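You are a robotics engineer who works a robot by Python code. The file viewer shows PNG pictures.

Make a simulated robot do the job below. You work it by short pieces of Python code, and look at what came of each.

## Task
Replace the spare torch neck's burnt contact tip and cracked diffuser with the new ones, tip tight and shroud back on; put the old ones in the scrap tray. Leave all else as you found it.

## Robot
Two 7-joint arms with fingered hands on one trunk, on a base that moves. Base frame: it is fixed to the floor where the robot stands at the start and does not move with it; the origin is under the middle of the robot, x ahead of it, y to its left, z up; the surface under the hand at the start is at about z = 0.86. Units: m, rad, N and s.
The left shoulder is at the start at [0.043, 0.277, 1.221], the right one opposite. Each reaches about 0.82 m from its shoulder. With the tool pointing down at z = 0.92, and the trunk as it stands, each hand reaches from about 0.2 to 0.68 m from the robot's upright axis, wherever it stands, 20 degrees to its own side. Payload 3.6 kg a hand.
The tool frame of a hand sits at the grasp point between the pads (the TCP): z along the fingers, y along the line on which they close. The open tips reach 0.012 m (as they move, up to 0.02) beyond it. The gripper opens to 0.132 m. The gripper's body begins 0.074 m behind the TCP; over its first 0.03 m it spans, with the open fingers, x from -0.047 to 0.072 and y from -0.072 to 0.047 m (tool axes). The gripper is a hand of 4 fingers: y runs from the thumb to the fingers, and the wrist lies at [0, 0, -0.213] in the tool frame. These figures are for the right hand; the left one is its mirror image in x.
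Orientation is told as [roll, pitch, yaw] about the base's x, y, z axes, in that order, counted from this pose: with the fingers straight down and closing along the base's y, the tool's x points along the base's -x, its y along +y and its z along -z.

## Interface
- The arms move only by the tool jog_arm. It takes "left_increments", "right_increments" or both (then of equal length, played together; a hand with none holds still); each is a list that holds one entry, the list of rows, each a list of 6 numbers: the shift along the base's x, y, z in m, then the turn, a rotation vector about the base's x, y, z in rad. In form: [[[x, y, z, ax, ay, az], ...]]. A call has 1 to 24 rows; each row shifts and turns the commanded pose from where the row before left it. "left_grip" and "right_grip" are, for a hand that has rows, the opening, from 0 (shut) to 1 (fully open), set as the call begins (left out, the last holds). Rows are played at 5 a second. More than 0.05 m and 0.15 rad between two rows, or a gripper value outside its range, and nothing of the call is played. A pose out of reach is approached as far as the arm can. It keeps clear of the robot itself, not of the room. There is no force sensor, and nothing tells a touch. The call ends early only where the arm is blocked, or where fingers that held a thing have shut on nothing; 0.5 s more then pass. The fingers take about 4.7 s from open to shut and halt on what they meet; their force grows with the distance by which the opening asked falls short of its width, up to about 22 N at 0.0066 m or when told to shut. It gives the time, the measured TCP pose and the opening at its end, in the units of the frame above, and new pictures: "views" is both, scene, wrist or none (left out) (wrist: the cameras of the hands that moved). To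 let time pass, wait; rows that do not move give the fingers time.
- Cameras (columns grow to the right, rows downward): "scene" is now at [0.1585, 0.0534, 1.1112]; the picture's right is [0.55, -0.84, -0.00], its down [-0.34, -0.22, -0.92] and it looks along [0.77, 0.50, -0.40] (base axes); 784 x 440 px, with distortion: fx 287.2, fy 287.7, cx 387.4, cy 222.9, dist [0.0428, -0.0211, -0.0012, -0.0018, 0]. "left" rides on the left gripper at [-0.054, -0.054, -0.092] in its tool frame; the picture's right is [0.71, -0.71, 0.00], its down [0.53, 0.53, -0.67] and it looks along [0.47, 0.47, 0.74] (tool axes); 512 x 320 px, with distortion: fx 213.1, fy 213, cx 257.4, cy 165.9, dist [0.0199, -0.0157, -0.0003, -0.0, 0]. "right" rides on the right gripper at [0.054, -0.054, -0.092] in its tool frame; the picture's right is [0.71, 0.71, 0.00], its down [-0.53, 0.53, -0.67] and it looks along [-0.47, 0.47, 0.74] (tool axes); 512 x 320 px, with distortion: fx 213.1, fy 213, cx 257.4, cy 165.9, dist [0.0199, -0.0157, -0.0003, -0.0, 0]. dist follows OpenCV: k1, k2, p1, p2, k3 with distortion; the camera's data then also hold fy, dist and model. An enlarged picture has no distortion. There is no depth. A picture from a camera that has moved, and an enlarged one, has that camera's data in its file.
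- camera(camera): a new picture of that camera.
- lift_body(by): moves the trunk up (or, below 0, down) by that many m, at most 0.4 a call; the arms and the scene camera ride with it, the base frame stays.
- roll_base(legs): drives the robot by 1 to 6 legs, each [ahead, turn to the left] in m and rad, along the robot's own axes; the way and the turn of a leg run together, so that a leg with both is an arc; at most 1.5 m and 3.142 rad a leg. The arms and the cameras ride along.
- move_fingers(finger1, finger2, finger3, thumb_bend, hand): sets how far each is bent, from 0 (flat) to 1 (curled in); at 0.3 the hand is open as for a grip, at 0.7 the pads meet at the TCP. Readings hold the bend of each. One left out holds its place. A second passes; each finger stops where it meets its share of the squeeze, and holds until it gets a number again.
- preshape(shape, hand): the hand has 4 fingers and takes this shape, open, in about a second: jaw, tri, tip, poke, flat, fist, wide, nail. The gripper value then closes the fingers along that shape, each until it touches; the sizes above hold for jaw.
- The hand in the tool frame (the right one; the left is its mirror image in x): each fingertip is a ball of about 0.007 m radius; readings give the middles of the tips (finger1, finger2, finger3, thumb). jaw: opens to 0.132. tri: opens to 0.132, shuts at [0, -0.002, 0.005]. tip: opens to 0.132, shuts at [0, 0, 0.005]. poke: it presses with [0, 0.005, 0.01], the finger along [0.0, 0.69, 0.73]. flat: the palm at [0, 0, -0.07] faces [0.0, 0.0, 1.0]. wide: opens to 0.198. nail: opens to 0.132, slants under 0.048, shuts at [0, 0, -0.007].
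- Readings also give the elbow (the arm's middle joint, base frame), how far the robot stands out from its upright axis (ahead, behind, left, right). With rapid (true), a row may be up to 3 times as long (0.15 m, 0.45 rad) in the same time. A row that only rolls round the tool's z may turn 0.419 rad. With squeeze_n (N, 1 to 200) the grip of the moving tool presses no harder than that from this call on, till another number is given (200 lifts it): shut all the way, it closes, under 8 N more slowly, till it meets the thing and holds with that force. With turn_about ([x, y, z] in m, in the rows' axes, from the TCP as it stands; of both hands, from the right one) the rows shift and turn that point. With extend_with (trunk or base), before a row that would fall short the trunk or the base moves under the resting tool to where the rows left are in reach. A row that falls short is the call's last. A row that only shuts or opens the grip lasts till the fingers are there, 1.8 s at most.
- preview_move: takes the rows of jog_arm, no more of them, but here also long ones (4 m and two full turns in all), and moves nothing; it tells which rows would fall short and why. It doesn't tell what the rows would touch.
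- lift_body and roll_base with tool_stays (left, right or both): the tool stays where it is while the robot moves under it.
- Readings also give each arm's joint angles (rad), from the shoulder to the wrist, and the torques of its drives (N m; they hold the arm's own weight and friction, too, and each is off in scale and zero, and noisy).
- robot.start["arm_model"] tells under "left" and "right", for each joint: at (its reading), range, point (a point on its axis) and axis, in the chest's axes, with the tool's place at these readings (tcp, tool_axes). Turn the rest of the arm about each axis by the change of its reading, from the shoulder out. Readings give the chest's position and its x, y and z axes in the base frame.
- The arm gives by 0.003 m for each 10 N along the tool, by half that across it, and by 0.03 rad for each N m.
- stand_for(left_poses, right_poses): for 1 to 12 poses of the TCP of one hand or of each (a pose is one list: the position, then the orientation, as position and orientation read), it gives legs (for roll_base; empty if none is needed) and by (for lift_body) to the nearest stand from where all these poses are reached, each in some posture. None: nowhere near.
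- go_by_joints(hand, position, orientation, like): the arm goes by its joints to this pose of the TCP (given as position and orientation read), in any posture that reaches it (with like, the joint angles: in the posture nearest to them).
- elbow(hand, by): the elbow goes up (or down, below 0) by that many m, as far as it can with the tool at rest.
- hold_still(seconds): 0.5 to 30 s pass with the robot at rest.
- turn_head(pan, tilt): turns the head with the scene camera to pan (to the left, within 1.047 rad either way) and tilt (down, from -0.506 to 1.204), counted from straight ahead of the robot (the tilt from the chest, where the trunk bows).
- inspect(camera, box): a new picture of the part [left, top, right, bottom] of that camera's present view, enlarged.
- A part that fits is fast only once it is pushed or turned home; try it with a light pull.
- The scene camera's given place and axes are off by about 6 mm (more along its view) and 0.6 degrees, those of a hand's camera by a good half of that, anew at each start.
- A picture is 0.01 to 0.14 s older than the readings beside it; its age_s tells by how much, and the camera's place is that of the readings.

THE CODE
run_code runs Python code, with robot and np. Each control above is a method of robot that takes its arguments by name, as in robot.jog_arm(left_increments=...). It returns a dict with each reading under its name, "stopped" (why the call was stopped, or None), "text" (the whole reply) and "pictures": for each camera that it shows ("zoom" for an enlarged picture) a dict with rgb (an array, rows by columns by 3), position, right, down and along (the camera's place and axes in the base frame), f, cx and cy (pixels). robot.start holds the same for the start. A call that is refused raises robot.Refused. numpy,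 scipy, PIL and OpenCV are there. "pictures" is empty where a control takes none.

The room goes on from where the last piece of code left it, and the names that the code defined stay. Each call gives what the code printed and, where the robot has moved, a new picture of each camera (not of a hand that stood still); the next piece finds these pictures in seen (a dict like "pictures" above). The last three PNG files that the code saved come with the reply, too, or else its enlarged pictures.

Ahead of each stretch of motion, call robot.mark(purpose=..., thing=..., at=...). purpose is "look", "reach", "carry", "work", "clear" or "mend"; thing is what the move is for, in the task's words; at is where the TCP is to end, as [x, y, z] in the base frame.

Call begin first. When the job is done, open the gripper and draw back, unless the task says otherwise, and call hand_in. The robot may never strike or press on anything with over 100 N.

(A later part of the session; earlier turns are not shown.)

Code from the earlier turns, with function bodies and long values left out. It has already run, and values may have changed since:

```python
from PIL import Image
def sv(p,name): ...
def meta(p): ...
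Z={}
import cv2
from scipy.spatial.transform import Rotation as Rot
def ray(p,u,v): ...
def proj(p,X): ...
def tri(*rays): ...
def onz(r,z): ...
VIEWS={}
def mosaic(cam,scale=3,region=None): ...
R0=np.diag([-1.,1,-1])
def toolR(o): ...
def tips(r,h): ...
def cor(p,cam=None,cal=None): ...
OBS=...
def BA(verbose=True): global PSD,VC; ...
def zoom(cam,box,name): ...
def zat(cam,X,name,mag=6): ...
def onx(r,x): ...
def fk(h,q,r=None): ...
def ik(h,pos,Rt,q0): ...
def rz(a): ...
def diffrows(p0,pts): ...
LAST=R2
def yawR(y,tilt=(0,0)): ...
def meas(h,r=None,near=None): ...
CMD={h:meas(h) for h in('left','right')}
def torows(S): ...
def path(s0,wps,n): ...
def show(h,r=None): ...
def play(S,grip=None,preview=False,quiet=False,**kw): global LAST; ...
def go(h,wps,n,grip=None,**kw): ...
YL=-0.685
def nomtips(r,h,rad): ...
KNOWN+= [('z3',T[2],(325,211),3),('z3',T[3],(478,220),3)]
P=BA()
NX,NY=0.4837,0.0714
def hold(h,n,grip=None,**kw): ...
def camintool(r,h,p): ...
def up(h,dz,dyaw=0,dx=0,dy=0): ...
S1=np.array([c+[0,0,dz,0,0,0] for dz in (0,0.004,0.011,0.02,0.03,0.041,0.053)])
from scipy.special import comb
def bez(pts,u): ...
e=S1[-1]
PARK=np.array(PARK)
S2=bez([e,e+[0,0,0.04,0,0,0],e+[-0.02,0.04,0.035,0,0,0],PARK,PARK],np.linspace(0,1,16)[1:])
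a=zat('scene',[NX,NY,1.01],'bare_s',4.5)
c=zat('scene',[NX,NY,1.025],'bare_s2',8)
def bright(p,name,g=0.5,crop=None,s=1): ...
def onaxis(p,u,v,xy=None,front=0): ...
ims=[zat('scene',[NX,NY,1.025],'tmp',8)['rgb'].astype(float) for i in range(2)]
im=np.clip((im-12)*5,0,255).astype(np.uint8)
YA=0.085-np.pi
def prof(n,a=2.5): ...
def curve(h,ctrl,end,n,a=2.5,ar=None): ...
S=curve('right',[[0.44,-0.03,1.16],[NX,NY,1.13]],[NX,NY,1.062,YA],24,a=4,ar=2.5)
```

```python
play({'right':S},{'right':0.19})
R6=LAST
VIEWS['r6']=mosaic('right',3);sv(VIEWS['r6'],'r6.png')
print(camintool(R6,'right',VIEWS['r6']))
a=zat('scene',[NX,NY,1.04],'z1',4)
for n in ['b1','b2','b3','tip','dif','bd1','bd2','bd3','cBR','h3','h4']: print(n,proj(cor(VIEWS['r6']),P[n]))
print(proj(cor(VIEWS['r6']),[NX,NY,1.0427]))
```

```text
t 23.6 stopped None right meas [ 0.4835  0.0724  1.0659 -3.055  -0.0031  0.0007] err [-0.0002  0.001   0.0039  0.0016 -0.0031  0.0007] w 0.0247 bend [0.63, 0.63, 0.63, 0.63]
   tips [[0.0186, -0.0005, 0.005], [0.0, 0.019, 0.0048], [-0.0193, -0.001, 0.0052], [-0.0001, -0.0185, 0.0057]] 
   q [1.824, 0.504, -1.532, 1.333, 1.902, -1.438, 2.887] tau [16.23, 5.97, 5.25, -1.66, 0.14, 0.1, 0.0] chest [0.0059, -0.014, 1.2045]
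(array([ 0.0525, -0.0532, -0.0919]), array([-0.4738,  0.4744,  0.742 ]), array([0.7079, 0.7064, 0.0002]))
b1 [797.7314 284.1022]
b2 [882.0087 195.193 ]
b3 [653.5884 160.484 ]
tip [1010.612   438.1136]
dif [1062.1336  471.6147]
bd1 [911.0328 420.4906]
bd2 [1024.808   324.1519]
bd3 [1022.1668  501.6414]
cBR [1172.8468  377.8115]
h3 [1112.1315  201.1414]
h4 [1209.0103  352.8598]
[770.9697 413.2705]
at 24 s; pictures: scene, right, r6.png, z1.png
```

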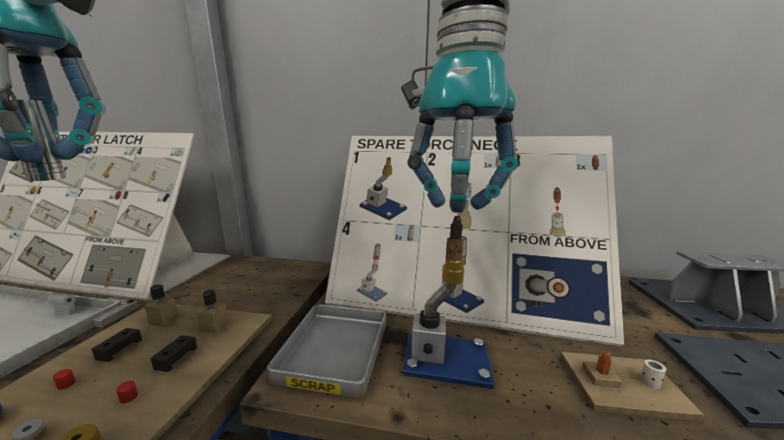

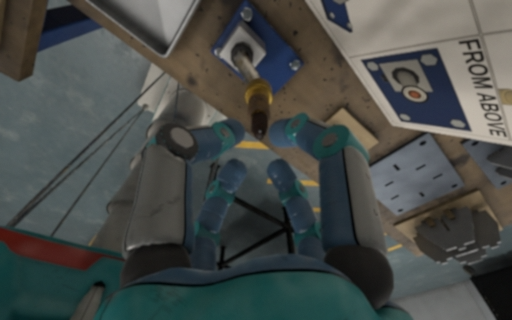

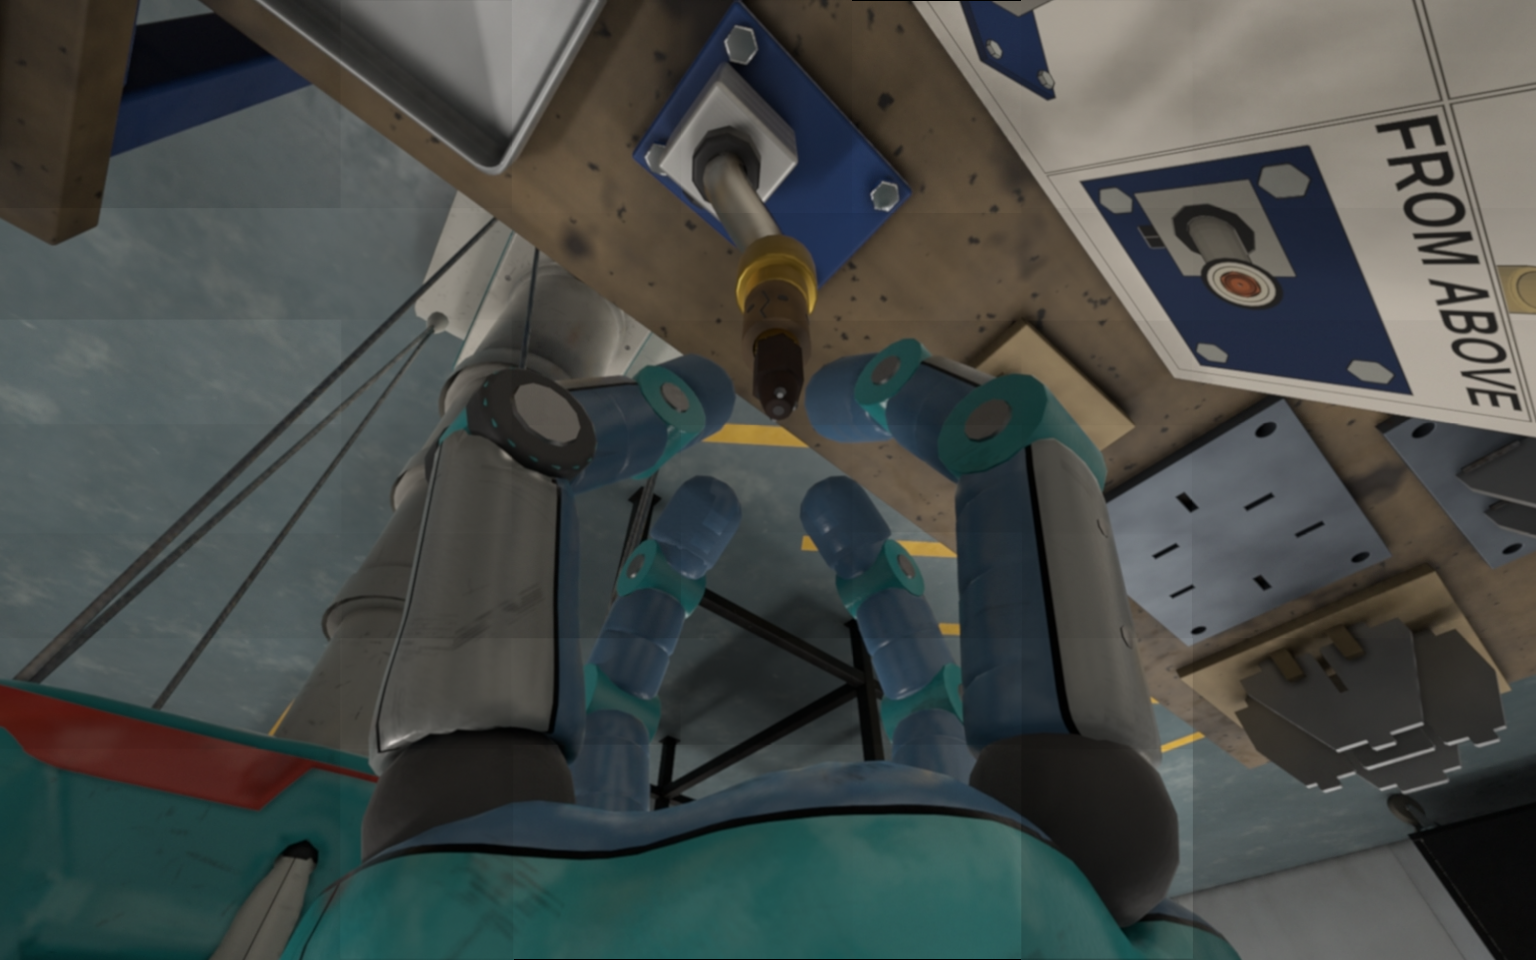

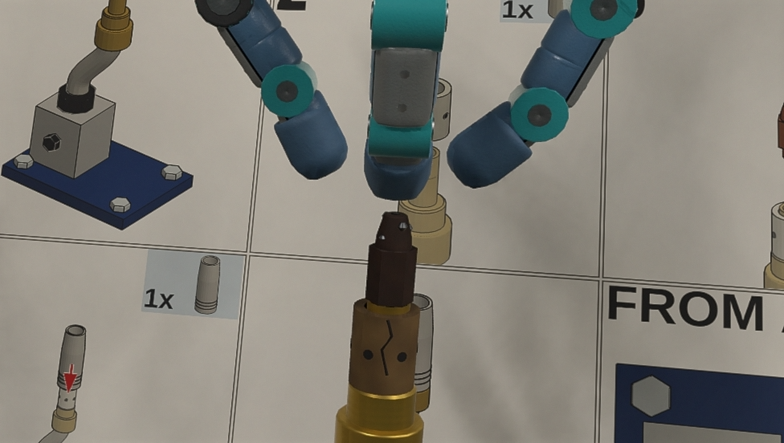

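```python
s2=2**-.5;sa,ca=0.6684,0.7438
CT={'right':(np.array([0.054,-0.054,-0.092]),np.array([[s2,s2,0],[-ca*s2,ca*s2,-sa],[-sa*s2,sa*s2,ca]]).T),
    'left':(np.array([-0.054,-0.054,-0.092]),np.array([[s2,-s2,0],[ca*s2,ca*s2,-sa],[sa*s2,sa*s2,ca]]).T)}
def hpose(h,p=None):
    p=p or robot.camera(camera=h)['pictures'][h]
    A=np.array([p['right'],p['down'],p['along']]).T;Rt=Rot.from_matrix(A@CT[h][1].T).as_matrix()
    return np.array(p['position'])-Rt@CT[h][0],Rt
def hp(h,p=None):
    pos,Rt=hpose(h,p)
    return meas(h,{h+'_position':pos,h+'_orientation':Rot.from_matrix(Rt@R0).as_euler('xyz')})
def show(h,r=None):
    r=r or LAST;m=hp(h)
    print('t',r['t'],'stopped',r['stopped'],h,'pose',m,'err',m-CMD[h],'read',r[h+'_position'],'w',r[h+'_grip_width'],'bend',r[h+'_bend'])
    print('   tips',r[h+'_fingertips'],'\n   q',r[h+'_joint angles'],'tau',r[h+'_joint torques'])
def vt(v,h,rad):
    pos,Rt=hpose(h,VIEWS[v]);sx=1 if h=='right' else -1
    return pos+np.array([[sx*rad,0,.005],[0,rad,.005],[-sx*rad,0,.005],[0,-rad,.005]])@Rt.T
KNOWN=KNOWN[:9]
T=vt('l3','left',0.032);KNOWN+=[('l3',T[0],(646,365),5),('l3',T[1],(675,547),3),('l3',T[2],(882,547),3),('l3',T[3],(913,365),5),('z3',T[2],(325,210),3),('z3',T[3],(476,218),3)]
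T=vt('r0','right',0.073);KNOWN+=[('r0',T[1],(971,621),4),('r0',T[2],(570,621),4)]
T=vt('l0','left',0.073);KNOWN+=[('l0',T[1],(573,630),4),('l0',T[2],(983,630),4)]
VIEWS['z6']=Z['z1'];VIEWS['bs2']=Z['bare_s2'];VIEWS['br']=Z['bare_r']
T=vt('r6','right',0.0194);KNOWN+=[('r6',T[0],(846,400),5),('r6',T[1],(831,508),3),('r6',T[2],(710,508),3),('r6',T[3],(695,398),5),('z6',T[3],(316,149),2.5),('z6',T[1],(478,157),2.5)]
for n,uv in dict(b2=(884,196),bd2=(1026,324),cBR=(1175,378),h3=(1115,200),h4=(1211,353),h1=(1284,181),h2=(1370,371)).items(): OBS[n]['r6']=uv
OBS['otip']=dict(r6=(779,410),bs2=(403,97),br=(274.5,234),z6=(397,213.5))
P=BA()
for n in ['shroud','otip','b1','b2','tip','dif','bd1']: print(n,P[n],PSD[n],[np.round(proj(VC[v],P[n])-uv,1).tolist() for v,uv in OBS[n].items()])
for v,X,uv,s in KNOWN[9:]: print(v,proj(VC[v],X)-uv)
show('right')
```

```text
rms 0.5683884079572483
scene [-0.0052  0.0011  0.0138 -0.0007  0.0047 -0.0073] [0.0007 0.0008 0.0005 0.0021 0.002  0.0011]
right [-0.      0.0003 -0.0053  0.0063  0.004  -0.0001] [0.0005 0.0006 0.0009 0.0019 0.0017 0.0017]
left [-0.0015 -0.0023 -0.0029 -0.0022  0.0004 -0.0011] [0.0007 0.0005 0.0009 0.0021 0.0031 0.0026]
shroud [0.4837 0.0703 1.0484] [0.0005 0.0003 0.0004] [[-0.7, 0.7], [0.7, -0.4], [1.3, -2.1], [-0.5, 0.5], [0.4, -0.1], [0.5, -0.4]]
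otip [0.4834 0.07   1.0429] [0.0004 0.0004 0.0005] [[-0.6, -0.7], [0.8, -0.1], [0.3, 0.6], [-0.0, 0.6]]
b1 [0.4641 0.0271 0.8727] [0.0006 0.0004 0.0008] [[-0.4, -0.9], [0.6, 0.6], [0.8, 0.1], [0.0, -0.4], [0.2, -0.2]]
b2 [0.5157 0.0349 0.8727] [0.0005 0.0004 0.0008] [[-0.9, -0.8], [-0.1, 0.1], [0.2, -0.2], [0.1, -1.4], [-0.6, 0.7], [0.4, 0.2]]
tip [ 0.5043 -0.0938  0.902 ] [0.0011 0.0006 0.001 ] [[0.4, 0.8], [-0.4, -0.1], [-0.1, -0.4], [-0.6, -0.9]]
dif [ 0.5145 -0.1427  0.8913] [0.0012 0.0007 0.0011] [[0.4, 0.3], [0.1, 1.0], [0.0, 0.0]]
bd1 [ 0.4628 -0.0769  0.8678] [0.0009 0.0006 0.0009] [[0.9, -0.3], [-1.0, -0.5], [1.3, -0.4]]
l3 [4.5771 0.9218]
l3 [ 1.4748 -0.7639]
l3 [-0.722  -0.5435]
l3 [-1.6334  1.2273]
z3 [0.6229 2.9549]
z3 [-2.5633  2.8337]
r0 [ 1.0114 -0.7976]
r0 [-3.3944 -0.4876]
l0 [-0.8085 -3.4768]
l0 [ 0.0075 -3.0974]
r6 [-2.5811  2.2911]
r6 [2.6533 2.1659]
r6 [-3.7541  2.155 ]
r6 [1.5901 4.1807]
z6 [ 4.7737 -5.6833]
z6 [-2.7921 -6.0104]
t 23.6 stopped None right pose [ 0.482   0.0712  1.066  -3.0539 -0.005   0.0027] err [-0.0017 -0.0002  0.004   0.0027 -0.005   0.0027] read [0.4835, 0.0724, 1.0659] w 0.0247 bend [0.63, 0.63, 0.63, 0.63]
   tips [[0.0186, -0.0005, 0.005], [0.0, 0.019, 0.0048], [-0.0193, -0.001, 0.0052], [-0.0001, -0.0185, 0.0057]] 
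   q [1.824, 0.504, -1.532, 1.333, 1.902, -1.438, 2.887] tau [16.23, 5.97, 5.25, -1.66, 0.14, 0.1, 0.0]
at 24 s; pictures: none, as the robot has not moved
```

```python
NX,NY=0.4835,0.0701
OFF=np.array([0.0015,0.0,-0.0035,0,0.004,-0.002])
def tgt(x,y,z,yaw,tx=0,ty=0): return np.array([x,y,z,yaw,tx,ty])+OFF
go('right',[tgt(NX,NY,1.052,YA),tgt(NX,NY,1.032,YA)],5)
a=zat('scene',[NX,NY,1.025],'z1',6);b=zat('right',[NX,NY,1.027],'z2',4)
```

```text
t 25.1 stopped None right pose [ 0.4844  0.0706  1.0298 -3.0546  0.0069 -0.0017] err [-0.0006  0.0005  0.0013  0.002   0.0029  0.0003] read [0.4834, 0.07, 1.031] w 0.0247 bend [0.63, 0.63, 0.63, 0.63]
   tips [[0.0186, -0.0005, 0.005], [0.0, 0.019, 0.0048], [-0.0193, -0.001, 0.0052], [-0.0001, -0.0185, 0.0057]] 
   q [1.768, 0.499, -1.553, 1.361, 1.85, -1.375, 2.906] tau [16.18, 5.61, 5.56, -1.0, 0.13, 0.16, 0.01]
at 25 s; pictures: scene, right, z1.png, z2.png
```

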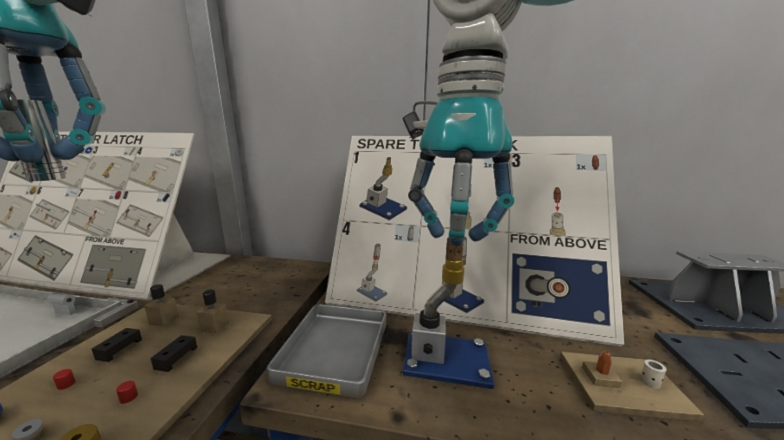

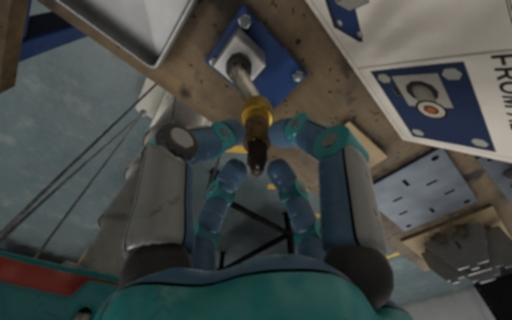

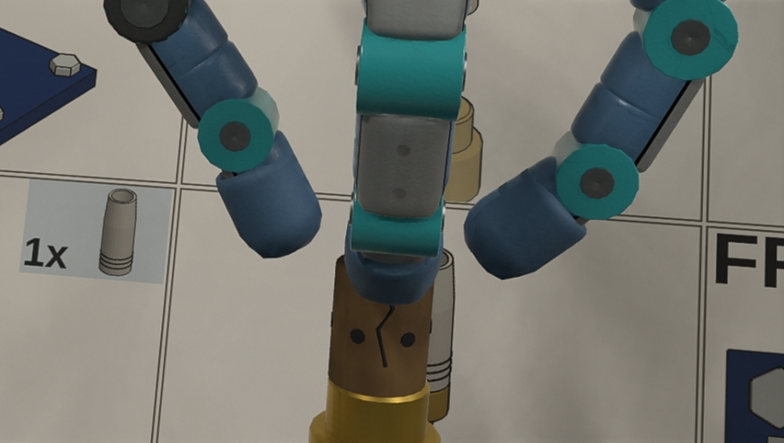

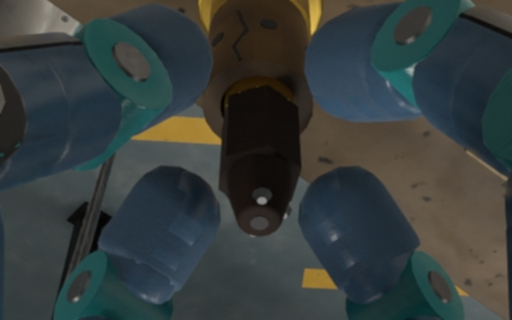

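```python
c0=CMD['right'];c1=c0+[-0.0004,-0.0003,0.002,0,-0.003,0.001]
play({'right':np.array([c0,c1,c1,c1,c1])},{'right':0})
a=zat('scene',[NX,NY,1.025],'z1',6);b=zat('right',[NX,NY,1.027],'z2',4)
```

```text
t 26.4 stopped None right pose [ 0.4846  0.07    1.0328 -3.0556 -0.0012 -0.0029] err [ 0.      0.0002  0.0023  0.001  -0.0022 -0.0019] read [0.4837, 0.0692, 1.0325] w 0.0098 bend [0.68, 0.69, 0.69, 0.66]
   tips [[0.0094, 0.0008, 0.0049], [0.0009, 0.0079, 0.0043], [-0.009, -0.0005, 0.0046], [-0.0002, -0.0118, 0.0045]] 
   q [1.772, 0.497, -1.555, 1.358, 1.852, -1.384, 2.904] tau [16.2, 5.62, 5.48, -1.45, -0.14, 0.34, 0.05]
at 26 s; pictures: scene, right, z1.png, z2.png
```

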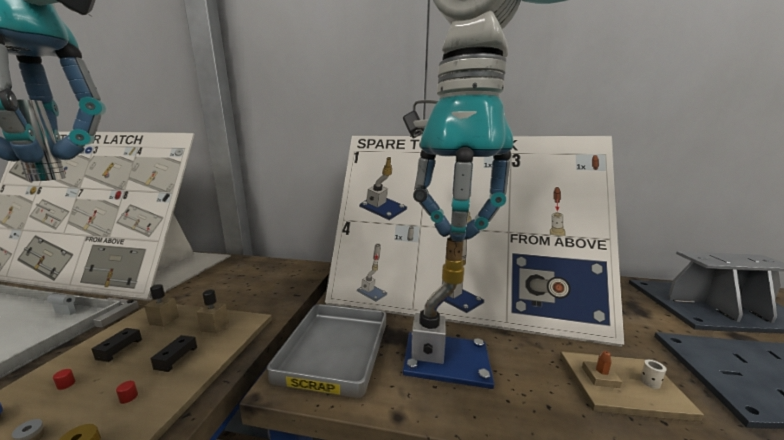

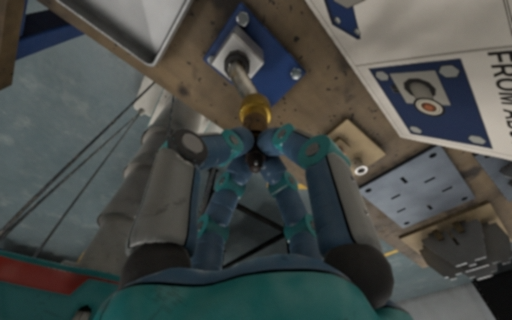

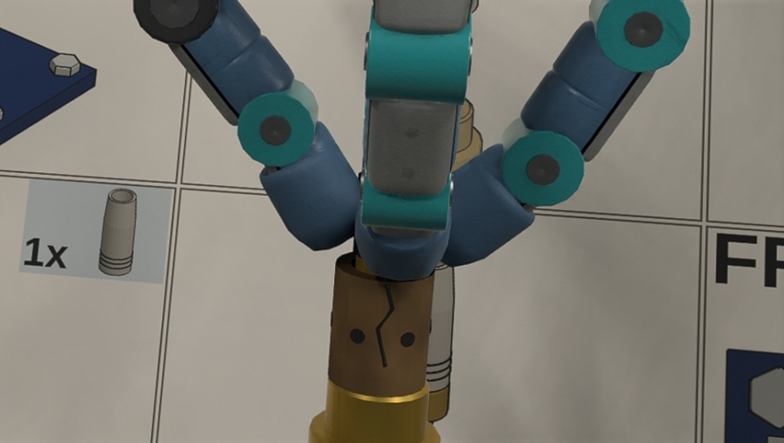

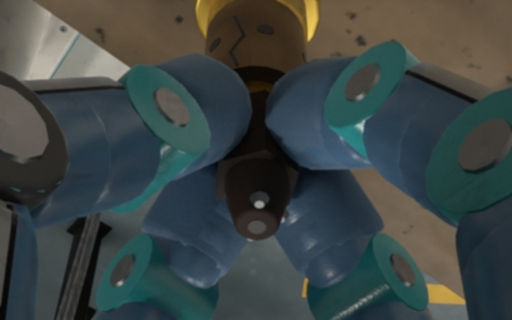

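```python
NX,NY=0.4838,0.0714
robot.mark(purpose='work',thing='burnt contact tip',at=[NX,NY,1.033])
c0=CMD['right'];d=np.array([-0.0006,0.0013,0,0,0,0.001])
S=np.array([c0]+[c0+d*min(1,(i+1)/2)+[0,0,0,y,0,0] for i,y in enumerate([0.06,0.19,0.338,0.487,0.636,0.785])])
play({'right':S})
a=zat('scene',[NX,NY,1.025],'z1',6);b=zat('right',[NX,NY,1.027],'z2',4)
```

```text
t 28.1 stopped None right pose [ 0.4844  0.0695  1.0332 -2.2722 -0.0038 -0.0013] err [ 0.0004 -0.0016  0.0027 -0.0006 -0.0048 -0.0013] read [0.4839, 0.0704, 1.0303] w 0.0103 bend [0.68, 0.7, 0.7, 0.66]
   tips [[0.0094, 0.0008, 0.0049], [0.0003, 0.0085, 0.0039], [-0.0077, -0.0003, 0.0043], [-0.0005, -0.0105, 0.0038]] 
   q [1.73, 0.494, -1.491, 1.354, 1.801, -1.431, 2.131] tau [17.45, 3.14, 6.74, -0.58, 0.67, 0.83, -0.03]
at 28 s; pictures: scene, right, z1.png, z2.png
```

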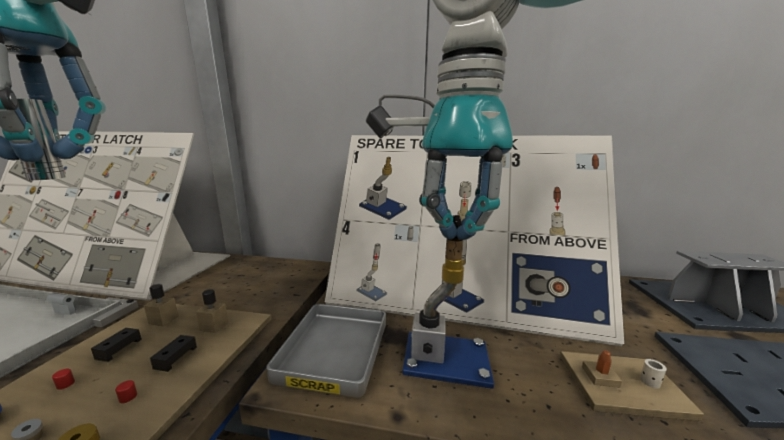

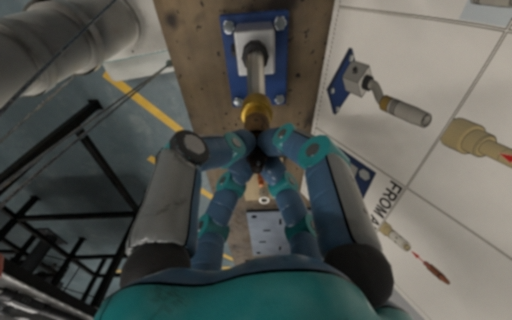

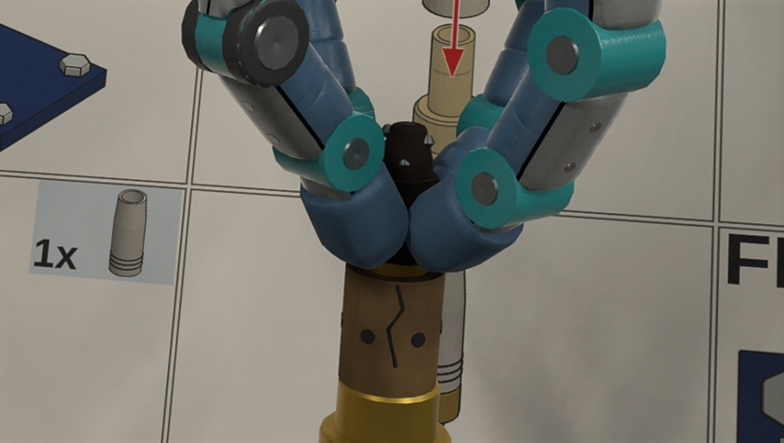

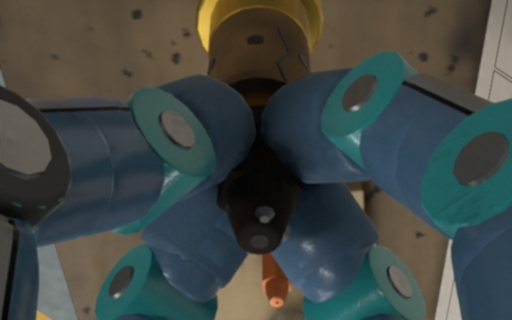

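```python
NX,NY=0.4836,0.0702
def rollS(h,dyaw,dz=0,d0=None,vmax=0.40):
    n=2
    while np.diff(prof(n,2.5)).max()*abs(dyaw)>vmax: n+=1
    u=prof(n,2.5);S=np.array([CMD[h]+[0,0,dz*x,dyaw*x,0,0] for x in u])
    if d0 is not None: S[1:]+=d0
    return S
S=rollS('right',4.712,0.001,d0=np.array([0,-0.0011,0,0,0,0]))
try:
    play({'right':S})
except robot.Refused as e:
    print('refused',e)
a=zat('scene',[NX,NY,1.025],'z1',6);b=zat('right',[NX,NY,1.027],'z2',4)
```

```text
t 31.4 stopped None right pose [ 0.4827  0.0699  1.0337  2.4384 -0.0044  0.0019] err [-0.0013 -0.0001  0.0022 -0.002  -0.0054  0.0019] read [0.4829, 0.0715, 1.0331] w 0.0105 bend [0.68, 0.7, 0.7, 0.66]
   tips [[0.0094, 0.0008, 0.0049], [0.0002, 0.0069, 0.0046], [-0.0078, -0.0002, 0.0053], [-0.0005, -0.0105, 0.0038]] 
   q [1.602, 0.464, -1.293, 1.351, 1.639, -1.573, -2.557] tau [16.92, 5.39, 6.52, -0.35, -0.13, 0.36, 0.09]
at 31 s; pictures: scene, right, z1.png, z2.png
```

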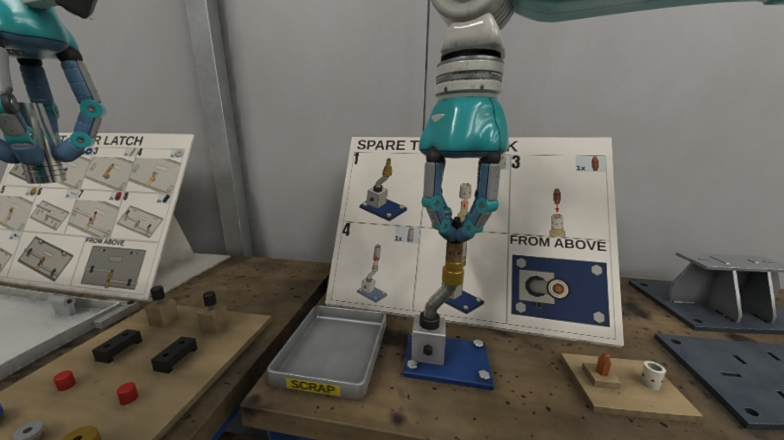

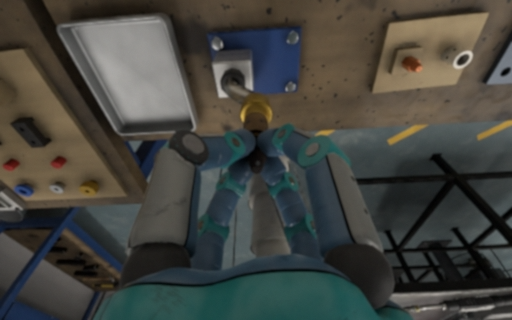

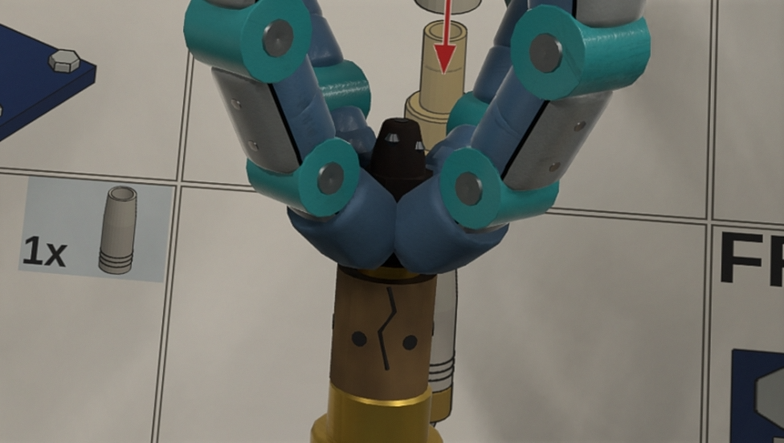

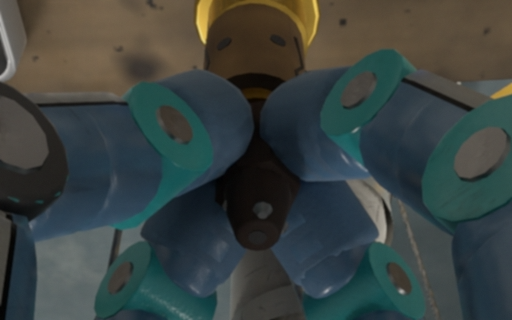

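```python
print('top',onaxis(a,400,121),'seat front',onaxis(a,380,402,front=0.009))
c=cor(Z['bare_s']);print('seat front before',onaxis(c,388,297,front=0.009),'top',onaxis(c,404.5,91))
VIEWS['r7']=mosaic('right',4,region=(190,0,490,130));sv(VIEWS['r7'],'r7.png')
for n in ['b1','b2','tip','dif','bd1','bd2','bd3']: print(n,proj(cor(VIEWS['r7']),P[n]))
a=zat('scene',[NX,NY,1.03],'z1',10);bright(a,'z1.png',0.55)
```

```text
top [0.4836 0.0704 1.0438] seat front [0.4746 0.0693 0.9943]
seat front before [0.4746 0.0696 0.9943] top [0.4836 0.0703 1.0427]
b1 [398.9557 352.2458]
b2 [406.0169 157.4683]
tip [906.2371 280.8993]
dif [1083.2223  242.938 ]
bd1 [719.1448 376.7993]
bd2 [790.8888  97.4336]
bd3 [1052.8714  336.9623]
at 31 s; pictures: r7.png, z1.png
```

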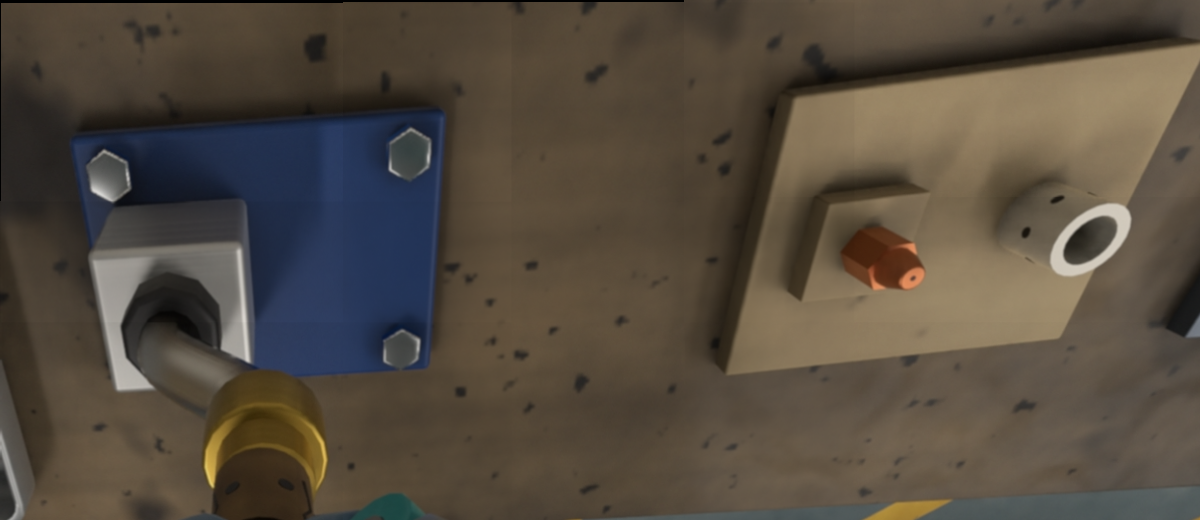

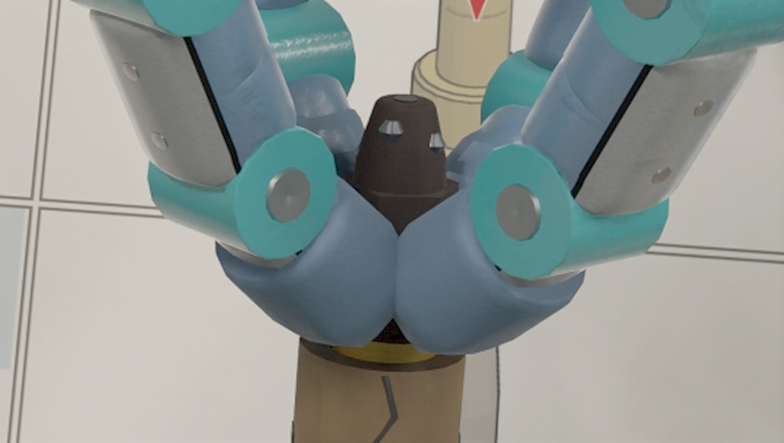

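```python
for n,uv in dict(b1=(401.5,350),b2=(409.5,155),tip=(913,278.5),dif=(1090.5,239),bd1=(725,374),bd2=(795,95),bd3=(1060,337)).items(): OBS[n]['r7']=uv
robot.mark(purpose='work',thing='burnt contact tip',at=[NX,NY,1.034])
S=rollS('right',-5.497);S=np.vstack([S[:1],S])
play({'right':S},{'right':0.16})
b=zat('right',[NX,NY,1.027],'z2',4)
```

```text
t 35.9 stopped None right pose [ 0.4855  0.0708  1.0355 -3.0605  0.0001  0.0026] err [ 0.0015  0.0008  0.004  -0.0039 -0.0009  0.0026] read [0.4852, 0.0722, 1.0348] w 0.0211 bend [0.64, 0.64, 0.64, 0.63]
   tips [[0.0164, -0.0006, 0.005], [0.0, 0.0165, 0.0047], [-0.0165, 0.0, 0.0049], [-0.0001, -0.0171, 0.0044]] 
   q [1.775, 0.492, -1.553, 1.344, 1.862, -1.389, 2.901] tau [16.45, 5.56, 5.51, -1.52, 0.02, 0.13, 0.02]
at 36 s; pictures: scene, right, z2.png
```

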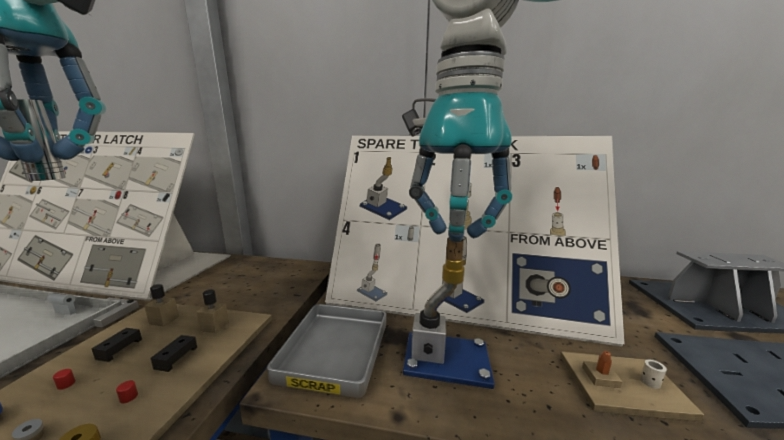

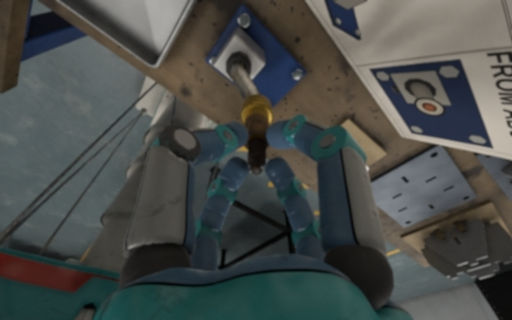

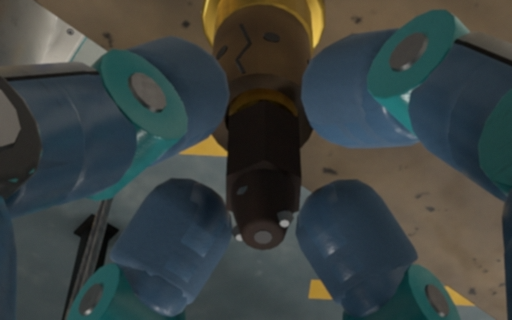

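```python
print('top',onaxis(b,263,237))
def grip_then(h,S,d=None,g=0,wait=4,**kw):
    d=np.zeros(6) if d is None else np.array(d)
    return play({h:np.vstack([S[:1]]+[S[:1]+d]*wait+[S[1:]+d])},{h:g},**kw)
grip_then('right',rollS('right',5.497,0.0028),d=[-0.0005,-0.0002,-0.001,0,0,0])
a=zat('scene',[NX,NY,1.03],'z1',10);bright(a,'z1.png',0.55);b=zat('right',[NX,NY,1.027],'z2',4)
```

```text
top [0.4845 0.0694 1.0445]
t 40.4 stopped None right pose [ 0.4847  0.0708  1.0349  2.4451 -0.0012  0.0038] err [ 0.0012  0.001   0.0016  0.0047 -0.0022  0.0038] read [0.4842, 0.0703, 1.0337] w 0.0061 bend [0.69, 0.69, 0.69, 0.68]
   tips [[0.0106, 0.0005, 0.0047], [-0.0001, 0.0091, 0.0056], [-0.0093, -0.0001, 0.0047], [-0.0001, -0.0098, 0.0051]] 
   q [1.616, 0.471, -1.304, 1.349, 1.656, -1.566, -2.567] tau [17.36, 6.71, 6.54, -0.34, 0.09, -0.5, -0.03]
at 40 s; pictures: scene, right, z1.png, z2.png
```

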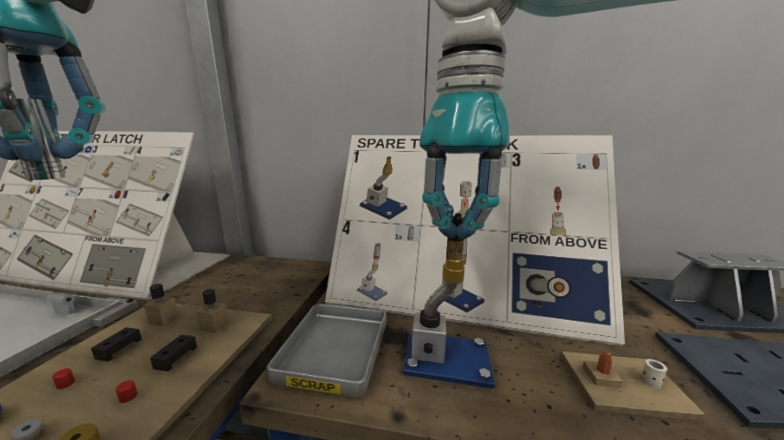

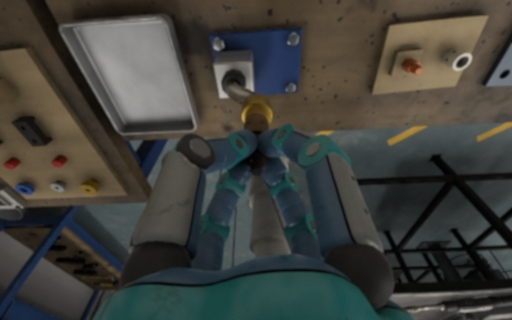

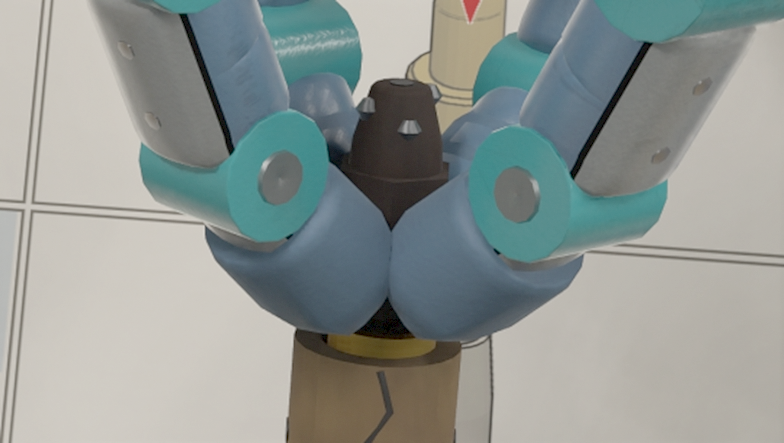

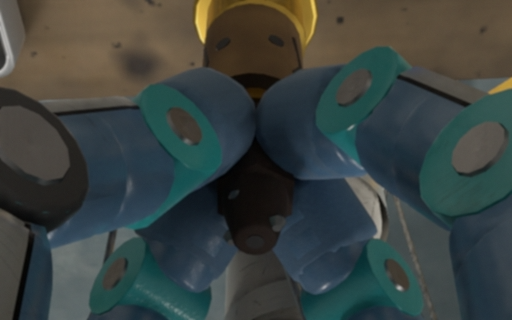

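```python
print('top',onaxis(a,401,82),'crack top',onaxis(a,381,372,front=0.0088))
c=cor(Z['bare_s2']);print('before top',onaxis(c,403,96),'crack top',onaxis(c,389,310,front=0.0088))
p=zoom('scene',[583,152,603,173],'a');bright(p,'a.png',0.6)
```

```text
top [0.4836 0.0703 1.0451] crack top [0.4748 0.0694 1.0159]
before top [0.4836 0.0703 1.0429] crack top [0.4748 0.0693 1.016 ]
at 40 s; pictures: a.png
```

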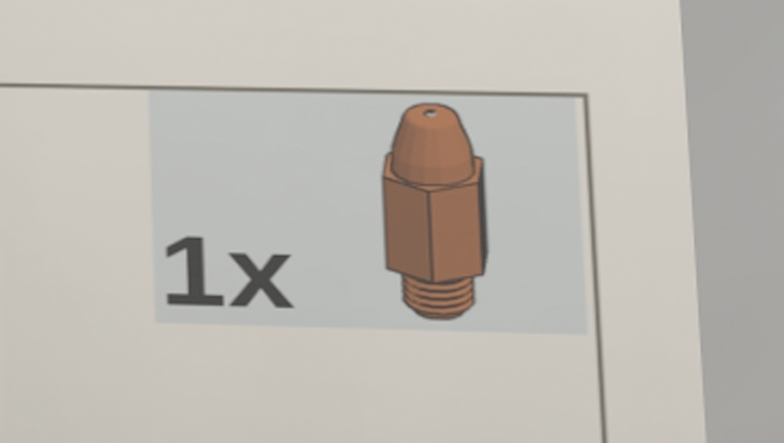

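```python
def back(dyaw,dz,g=0.15):
    S=rollS('right',dyaw,dz);S=np.vstack([S[:1],S]);return play({'right':S},{'right':g},quiet=True)
def tiptop(name='z1',z=1.03):
    a=zat('scene',[NX,NY,z],name,10);bright(a,name+'.png',0.55);return a
back(-5.497,-0.0017)
b=zat('right',[NX,NY,1.027],'z3',4)
grip_then('right',rollS('right',5.497,0.0032),d=[0,-0.0002,0,0,0,0])
a=tiptop();b=zat('right',[NX,NY,1.027],'z2',4)
print([ (z,proj(a,[NX,NY,z])) for z in (1.0451,1.0462,1.0473)])
```

```text
t 50.4 stopped None right pose [0.4831 0.0703 1.0355 2.4444 0.0004 0.0095] err [-0.0004  0.0007  0.0007  0.004  -0.0006  0.0095] read [0.4822, 0.0696, 1.0351] w 0.0086 bend [0.68, 0.7, 0.7, 0.67]
   tips [[0.0094, 0.0002, 0.004], [0.0003, 0.0066, 0.0055], [-0.0076, 0.0003, 0.0034], [0.0004, -0.0108, 0.0038]] 
   q [1.606, 0.471, -1.285, 1.353, 1.648, -1.58, -2.564] tau [18.8, 7.17, 7.24, -1.13, -0.43, 0.01, 0.0]
[(1.0451, array([400.9375,  81.8664])), (1.0462, array([401.7427,  71.6722])), (1.0473, array([402.5496,  61.4574]))]
at 50 s; pictures: scene, z3.png, z1.png, z2.png
```

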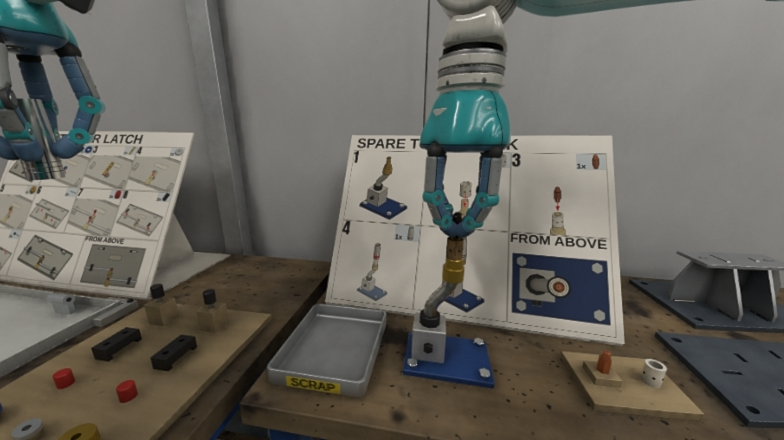

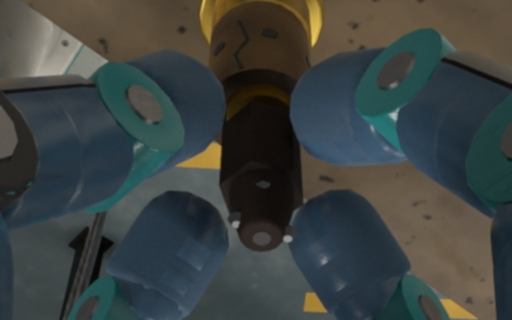

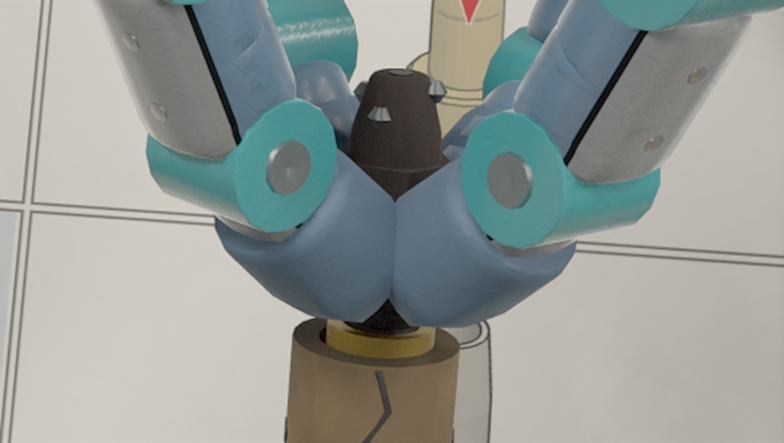

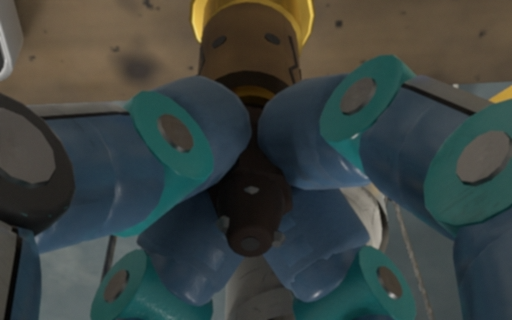

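```python
back(-5.497,-0.0028)
b=zat('right',[NX,NY,1.028],'z3',4)
grip_then('right',rollS('right',5.497,0.003))
a=tiptop();b=zat('right',[NX,NY,1.028],'z2',4)
print([ (z,proj(a,[NX,NY,z])) for z in (1.0462,1.0473,1.0484)])
```

```text
t 60.3 stopped None right pose [ 0.4829  0.07    1.0351  2.4428 -0.0007  0.0021] err [-0.0006  0.0004  0.0001  0.0024 -0.0017  0.0021] read [0.4829, 0.0708, 1.0351] w 0.0071 bend [0.68, 0.7, 0.69, 0.67]
   tips [[0.01, -0.0001, 0.0047], [0.0002, 0.009, 0.0052], [-0.0094, 0.0004, 0.0049], [0.0001, -0.0096, 0.0049]] 
   q [1.606, 0.469, -1.286, 1.354, 1.641, -1.578, -2.562] tau [17.57, 6.37, 6.39, -0.77, -0.06, -0.57, 0.01]
[(1.0462, array([402.4105,  72.2404])), (1.0473, array([403.22  ,  62.0375])), (1.0484, array([404.0311,  51.814 ]))]
at 60 s; pictures: scene, z3.png, z1.png, z2.png
```

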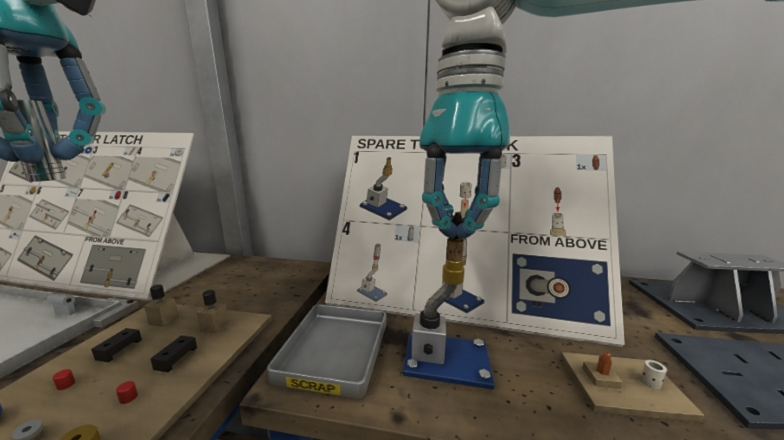

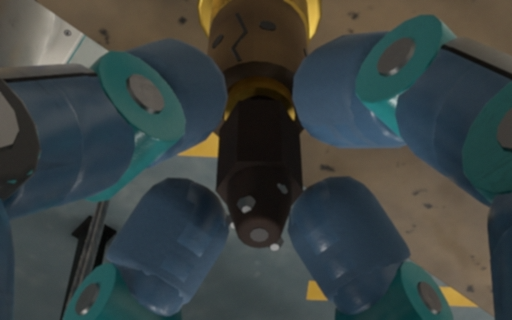

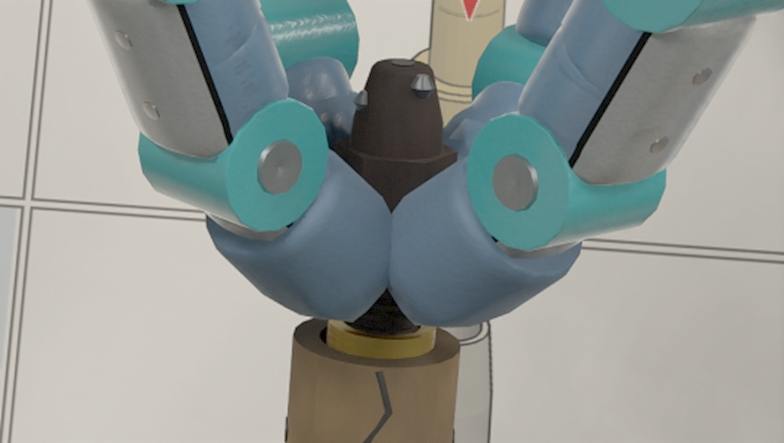

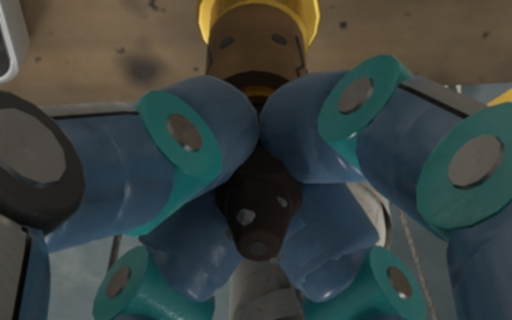

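```python
back(-5.497,-0.0018,g=0.16)
b=zat('right',[NX,NY,1.029],'z3',4)
grip_then('right',rollS('right',5.497,0.003))
a=tiptop();b=zat('right',[NX,NY,1.029],'z2',4)
print([ (z,proj(a,[NX,NY,z])) for z in (1.0473,1.0484,1.0495)])
```

```text
t 70.3 stopped None right pose [ 0.4836  0.0688  1.0398  2.441  -0.0011  0.0021] err [ 0.0001 -0.0008  0.0036  0.0006 -0.0021  0.0021] read [0.4827, 0.0696, 1.0385] w 0.0076 bend [0.67, 0.7, 0.7, 0.67]
   tips [[0.0109, 0.0003, 0.006], [-0.0009, 0.009, 0.0051], [-0.0069, -0.0001, 0.005], [-0.0004, -0.0099, 0.0051]] 
   q [1.604, 0.471, -1.278, 1.358, 1.639, -1.588, -2.557] tau [15.14, 4.22, 5.47, -0.28, 0.02, 0.19, 0.03]
[(1.0473, array([404.3611,  62.3434])), (1.0484, array([405.1518,  52.2874])), (1.0495, array([405.9441,  42.2111]))]
at 70 s; pictures: scene, right, z3.png, z1.png, z2.png
```

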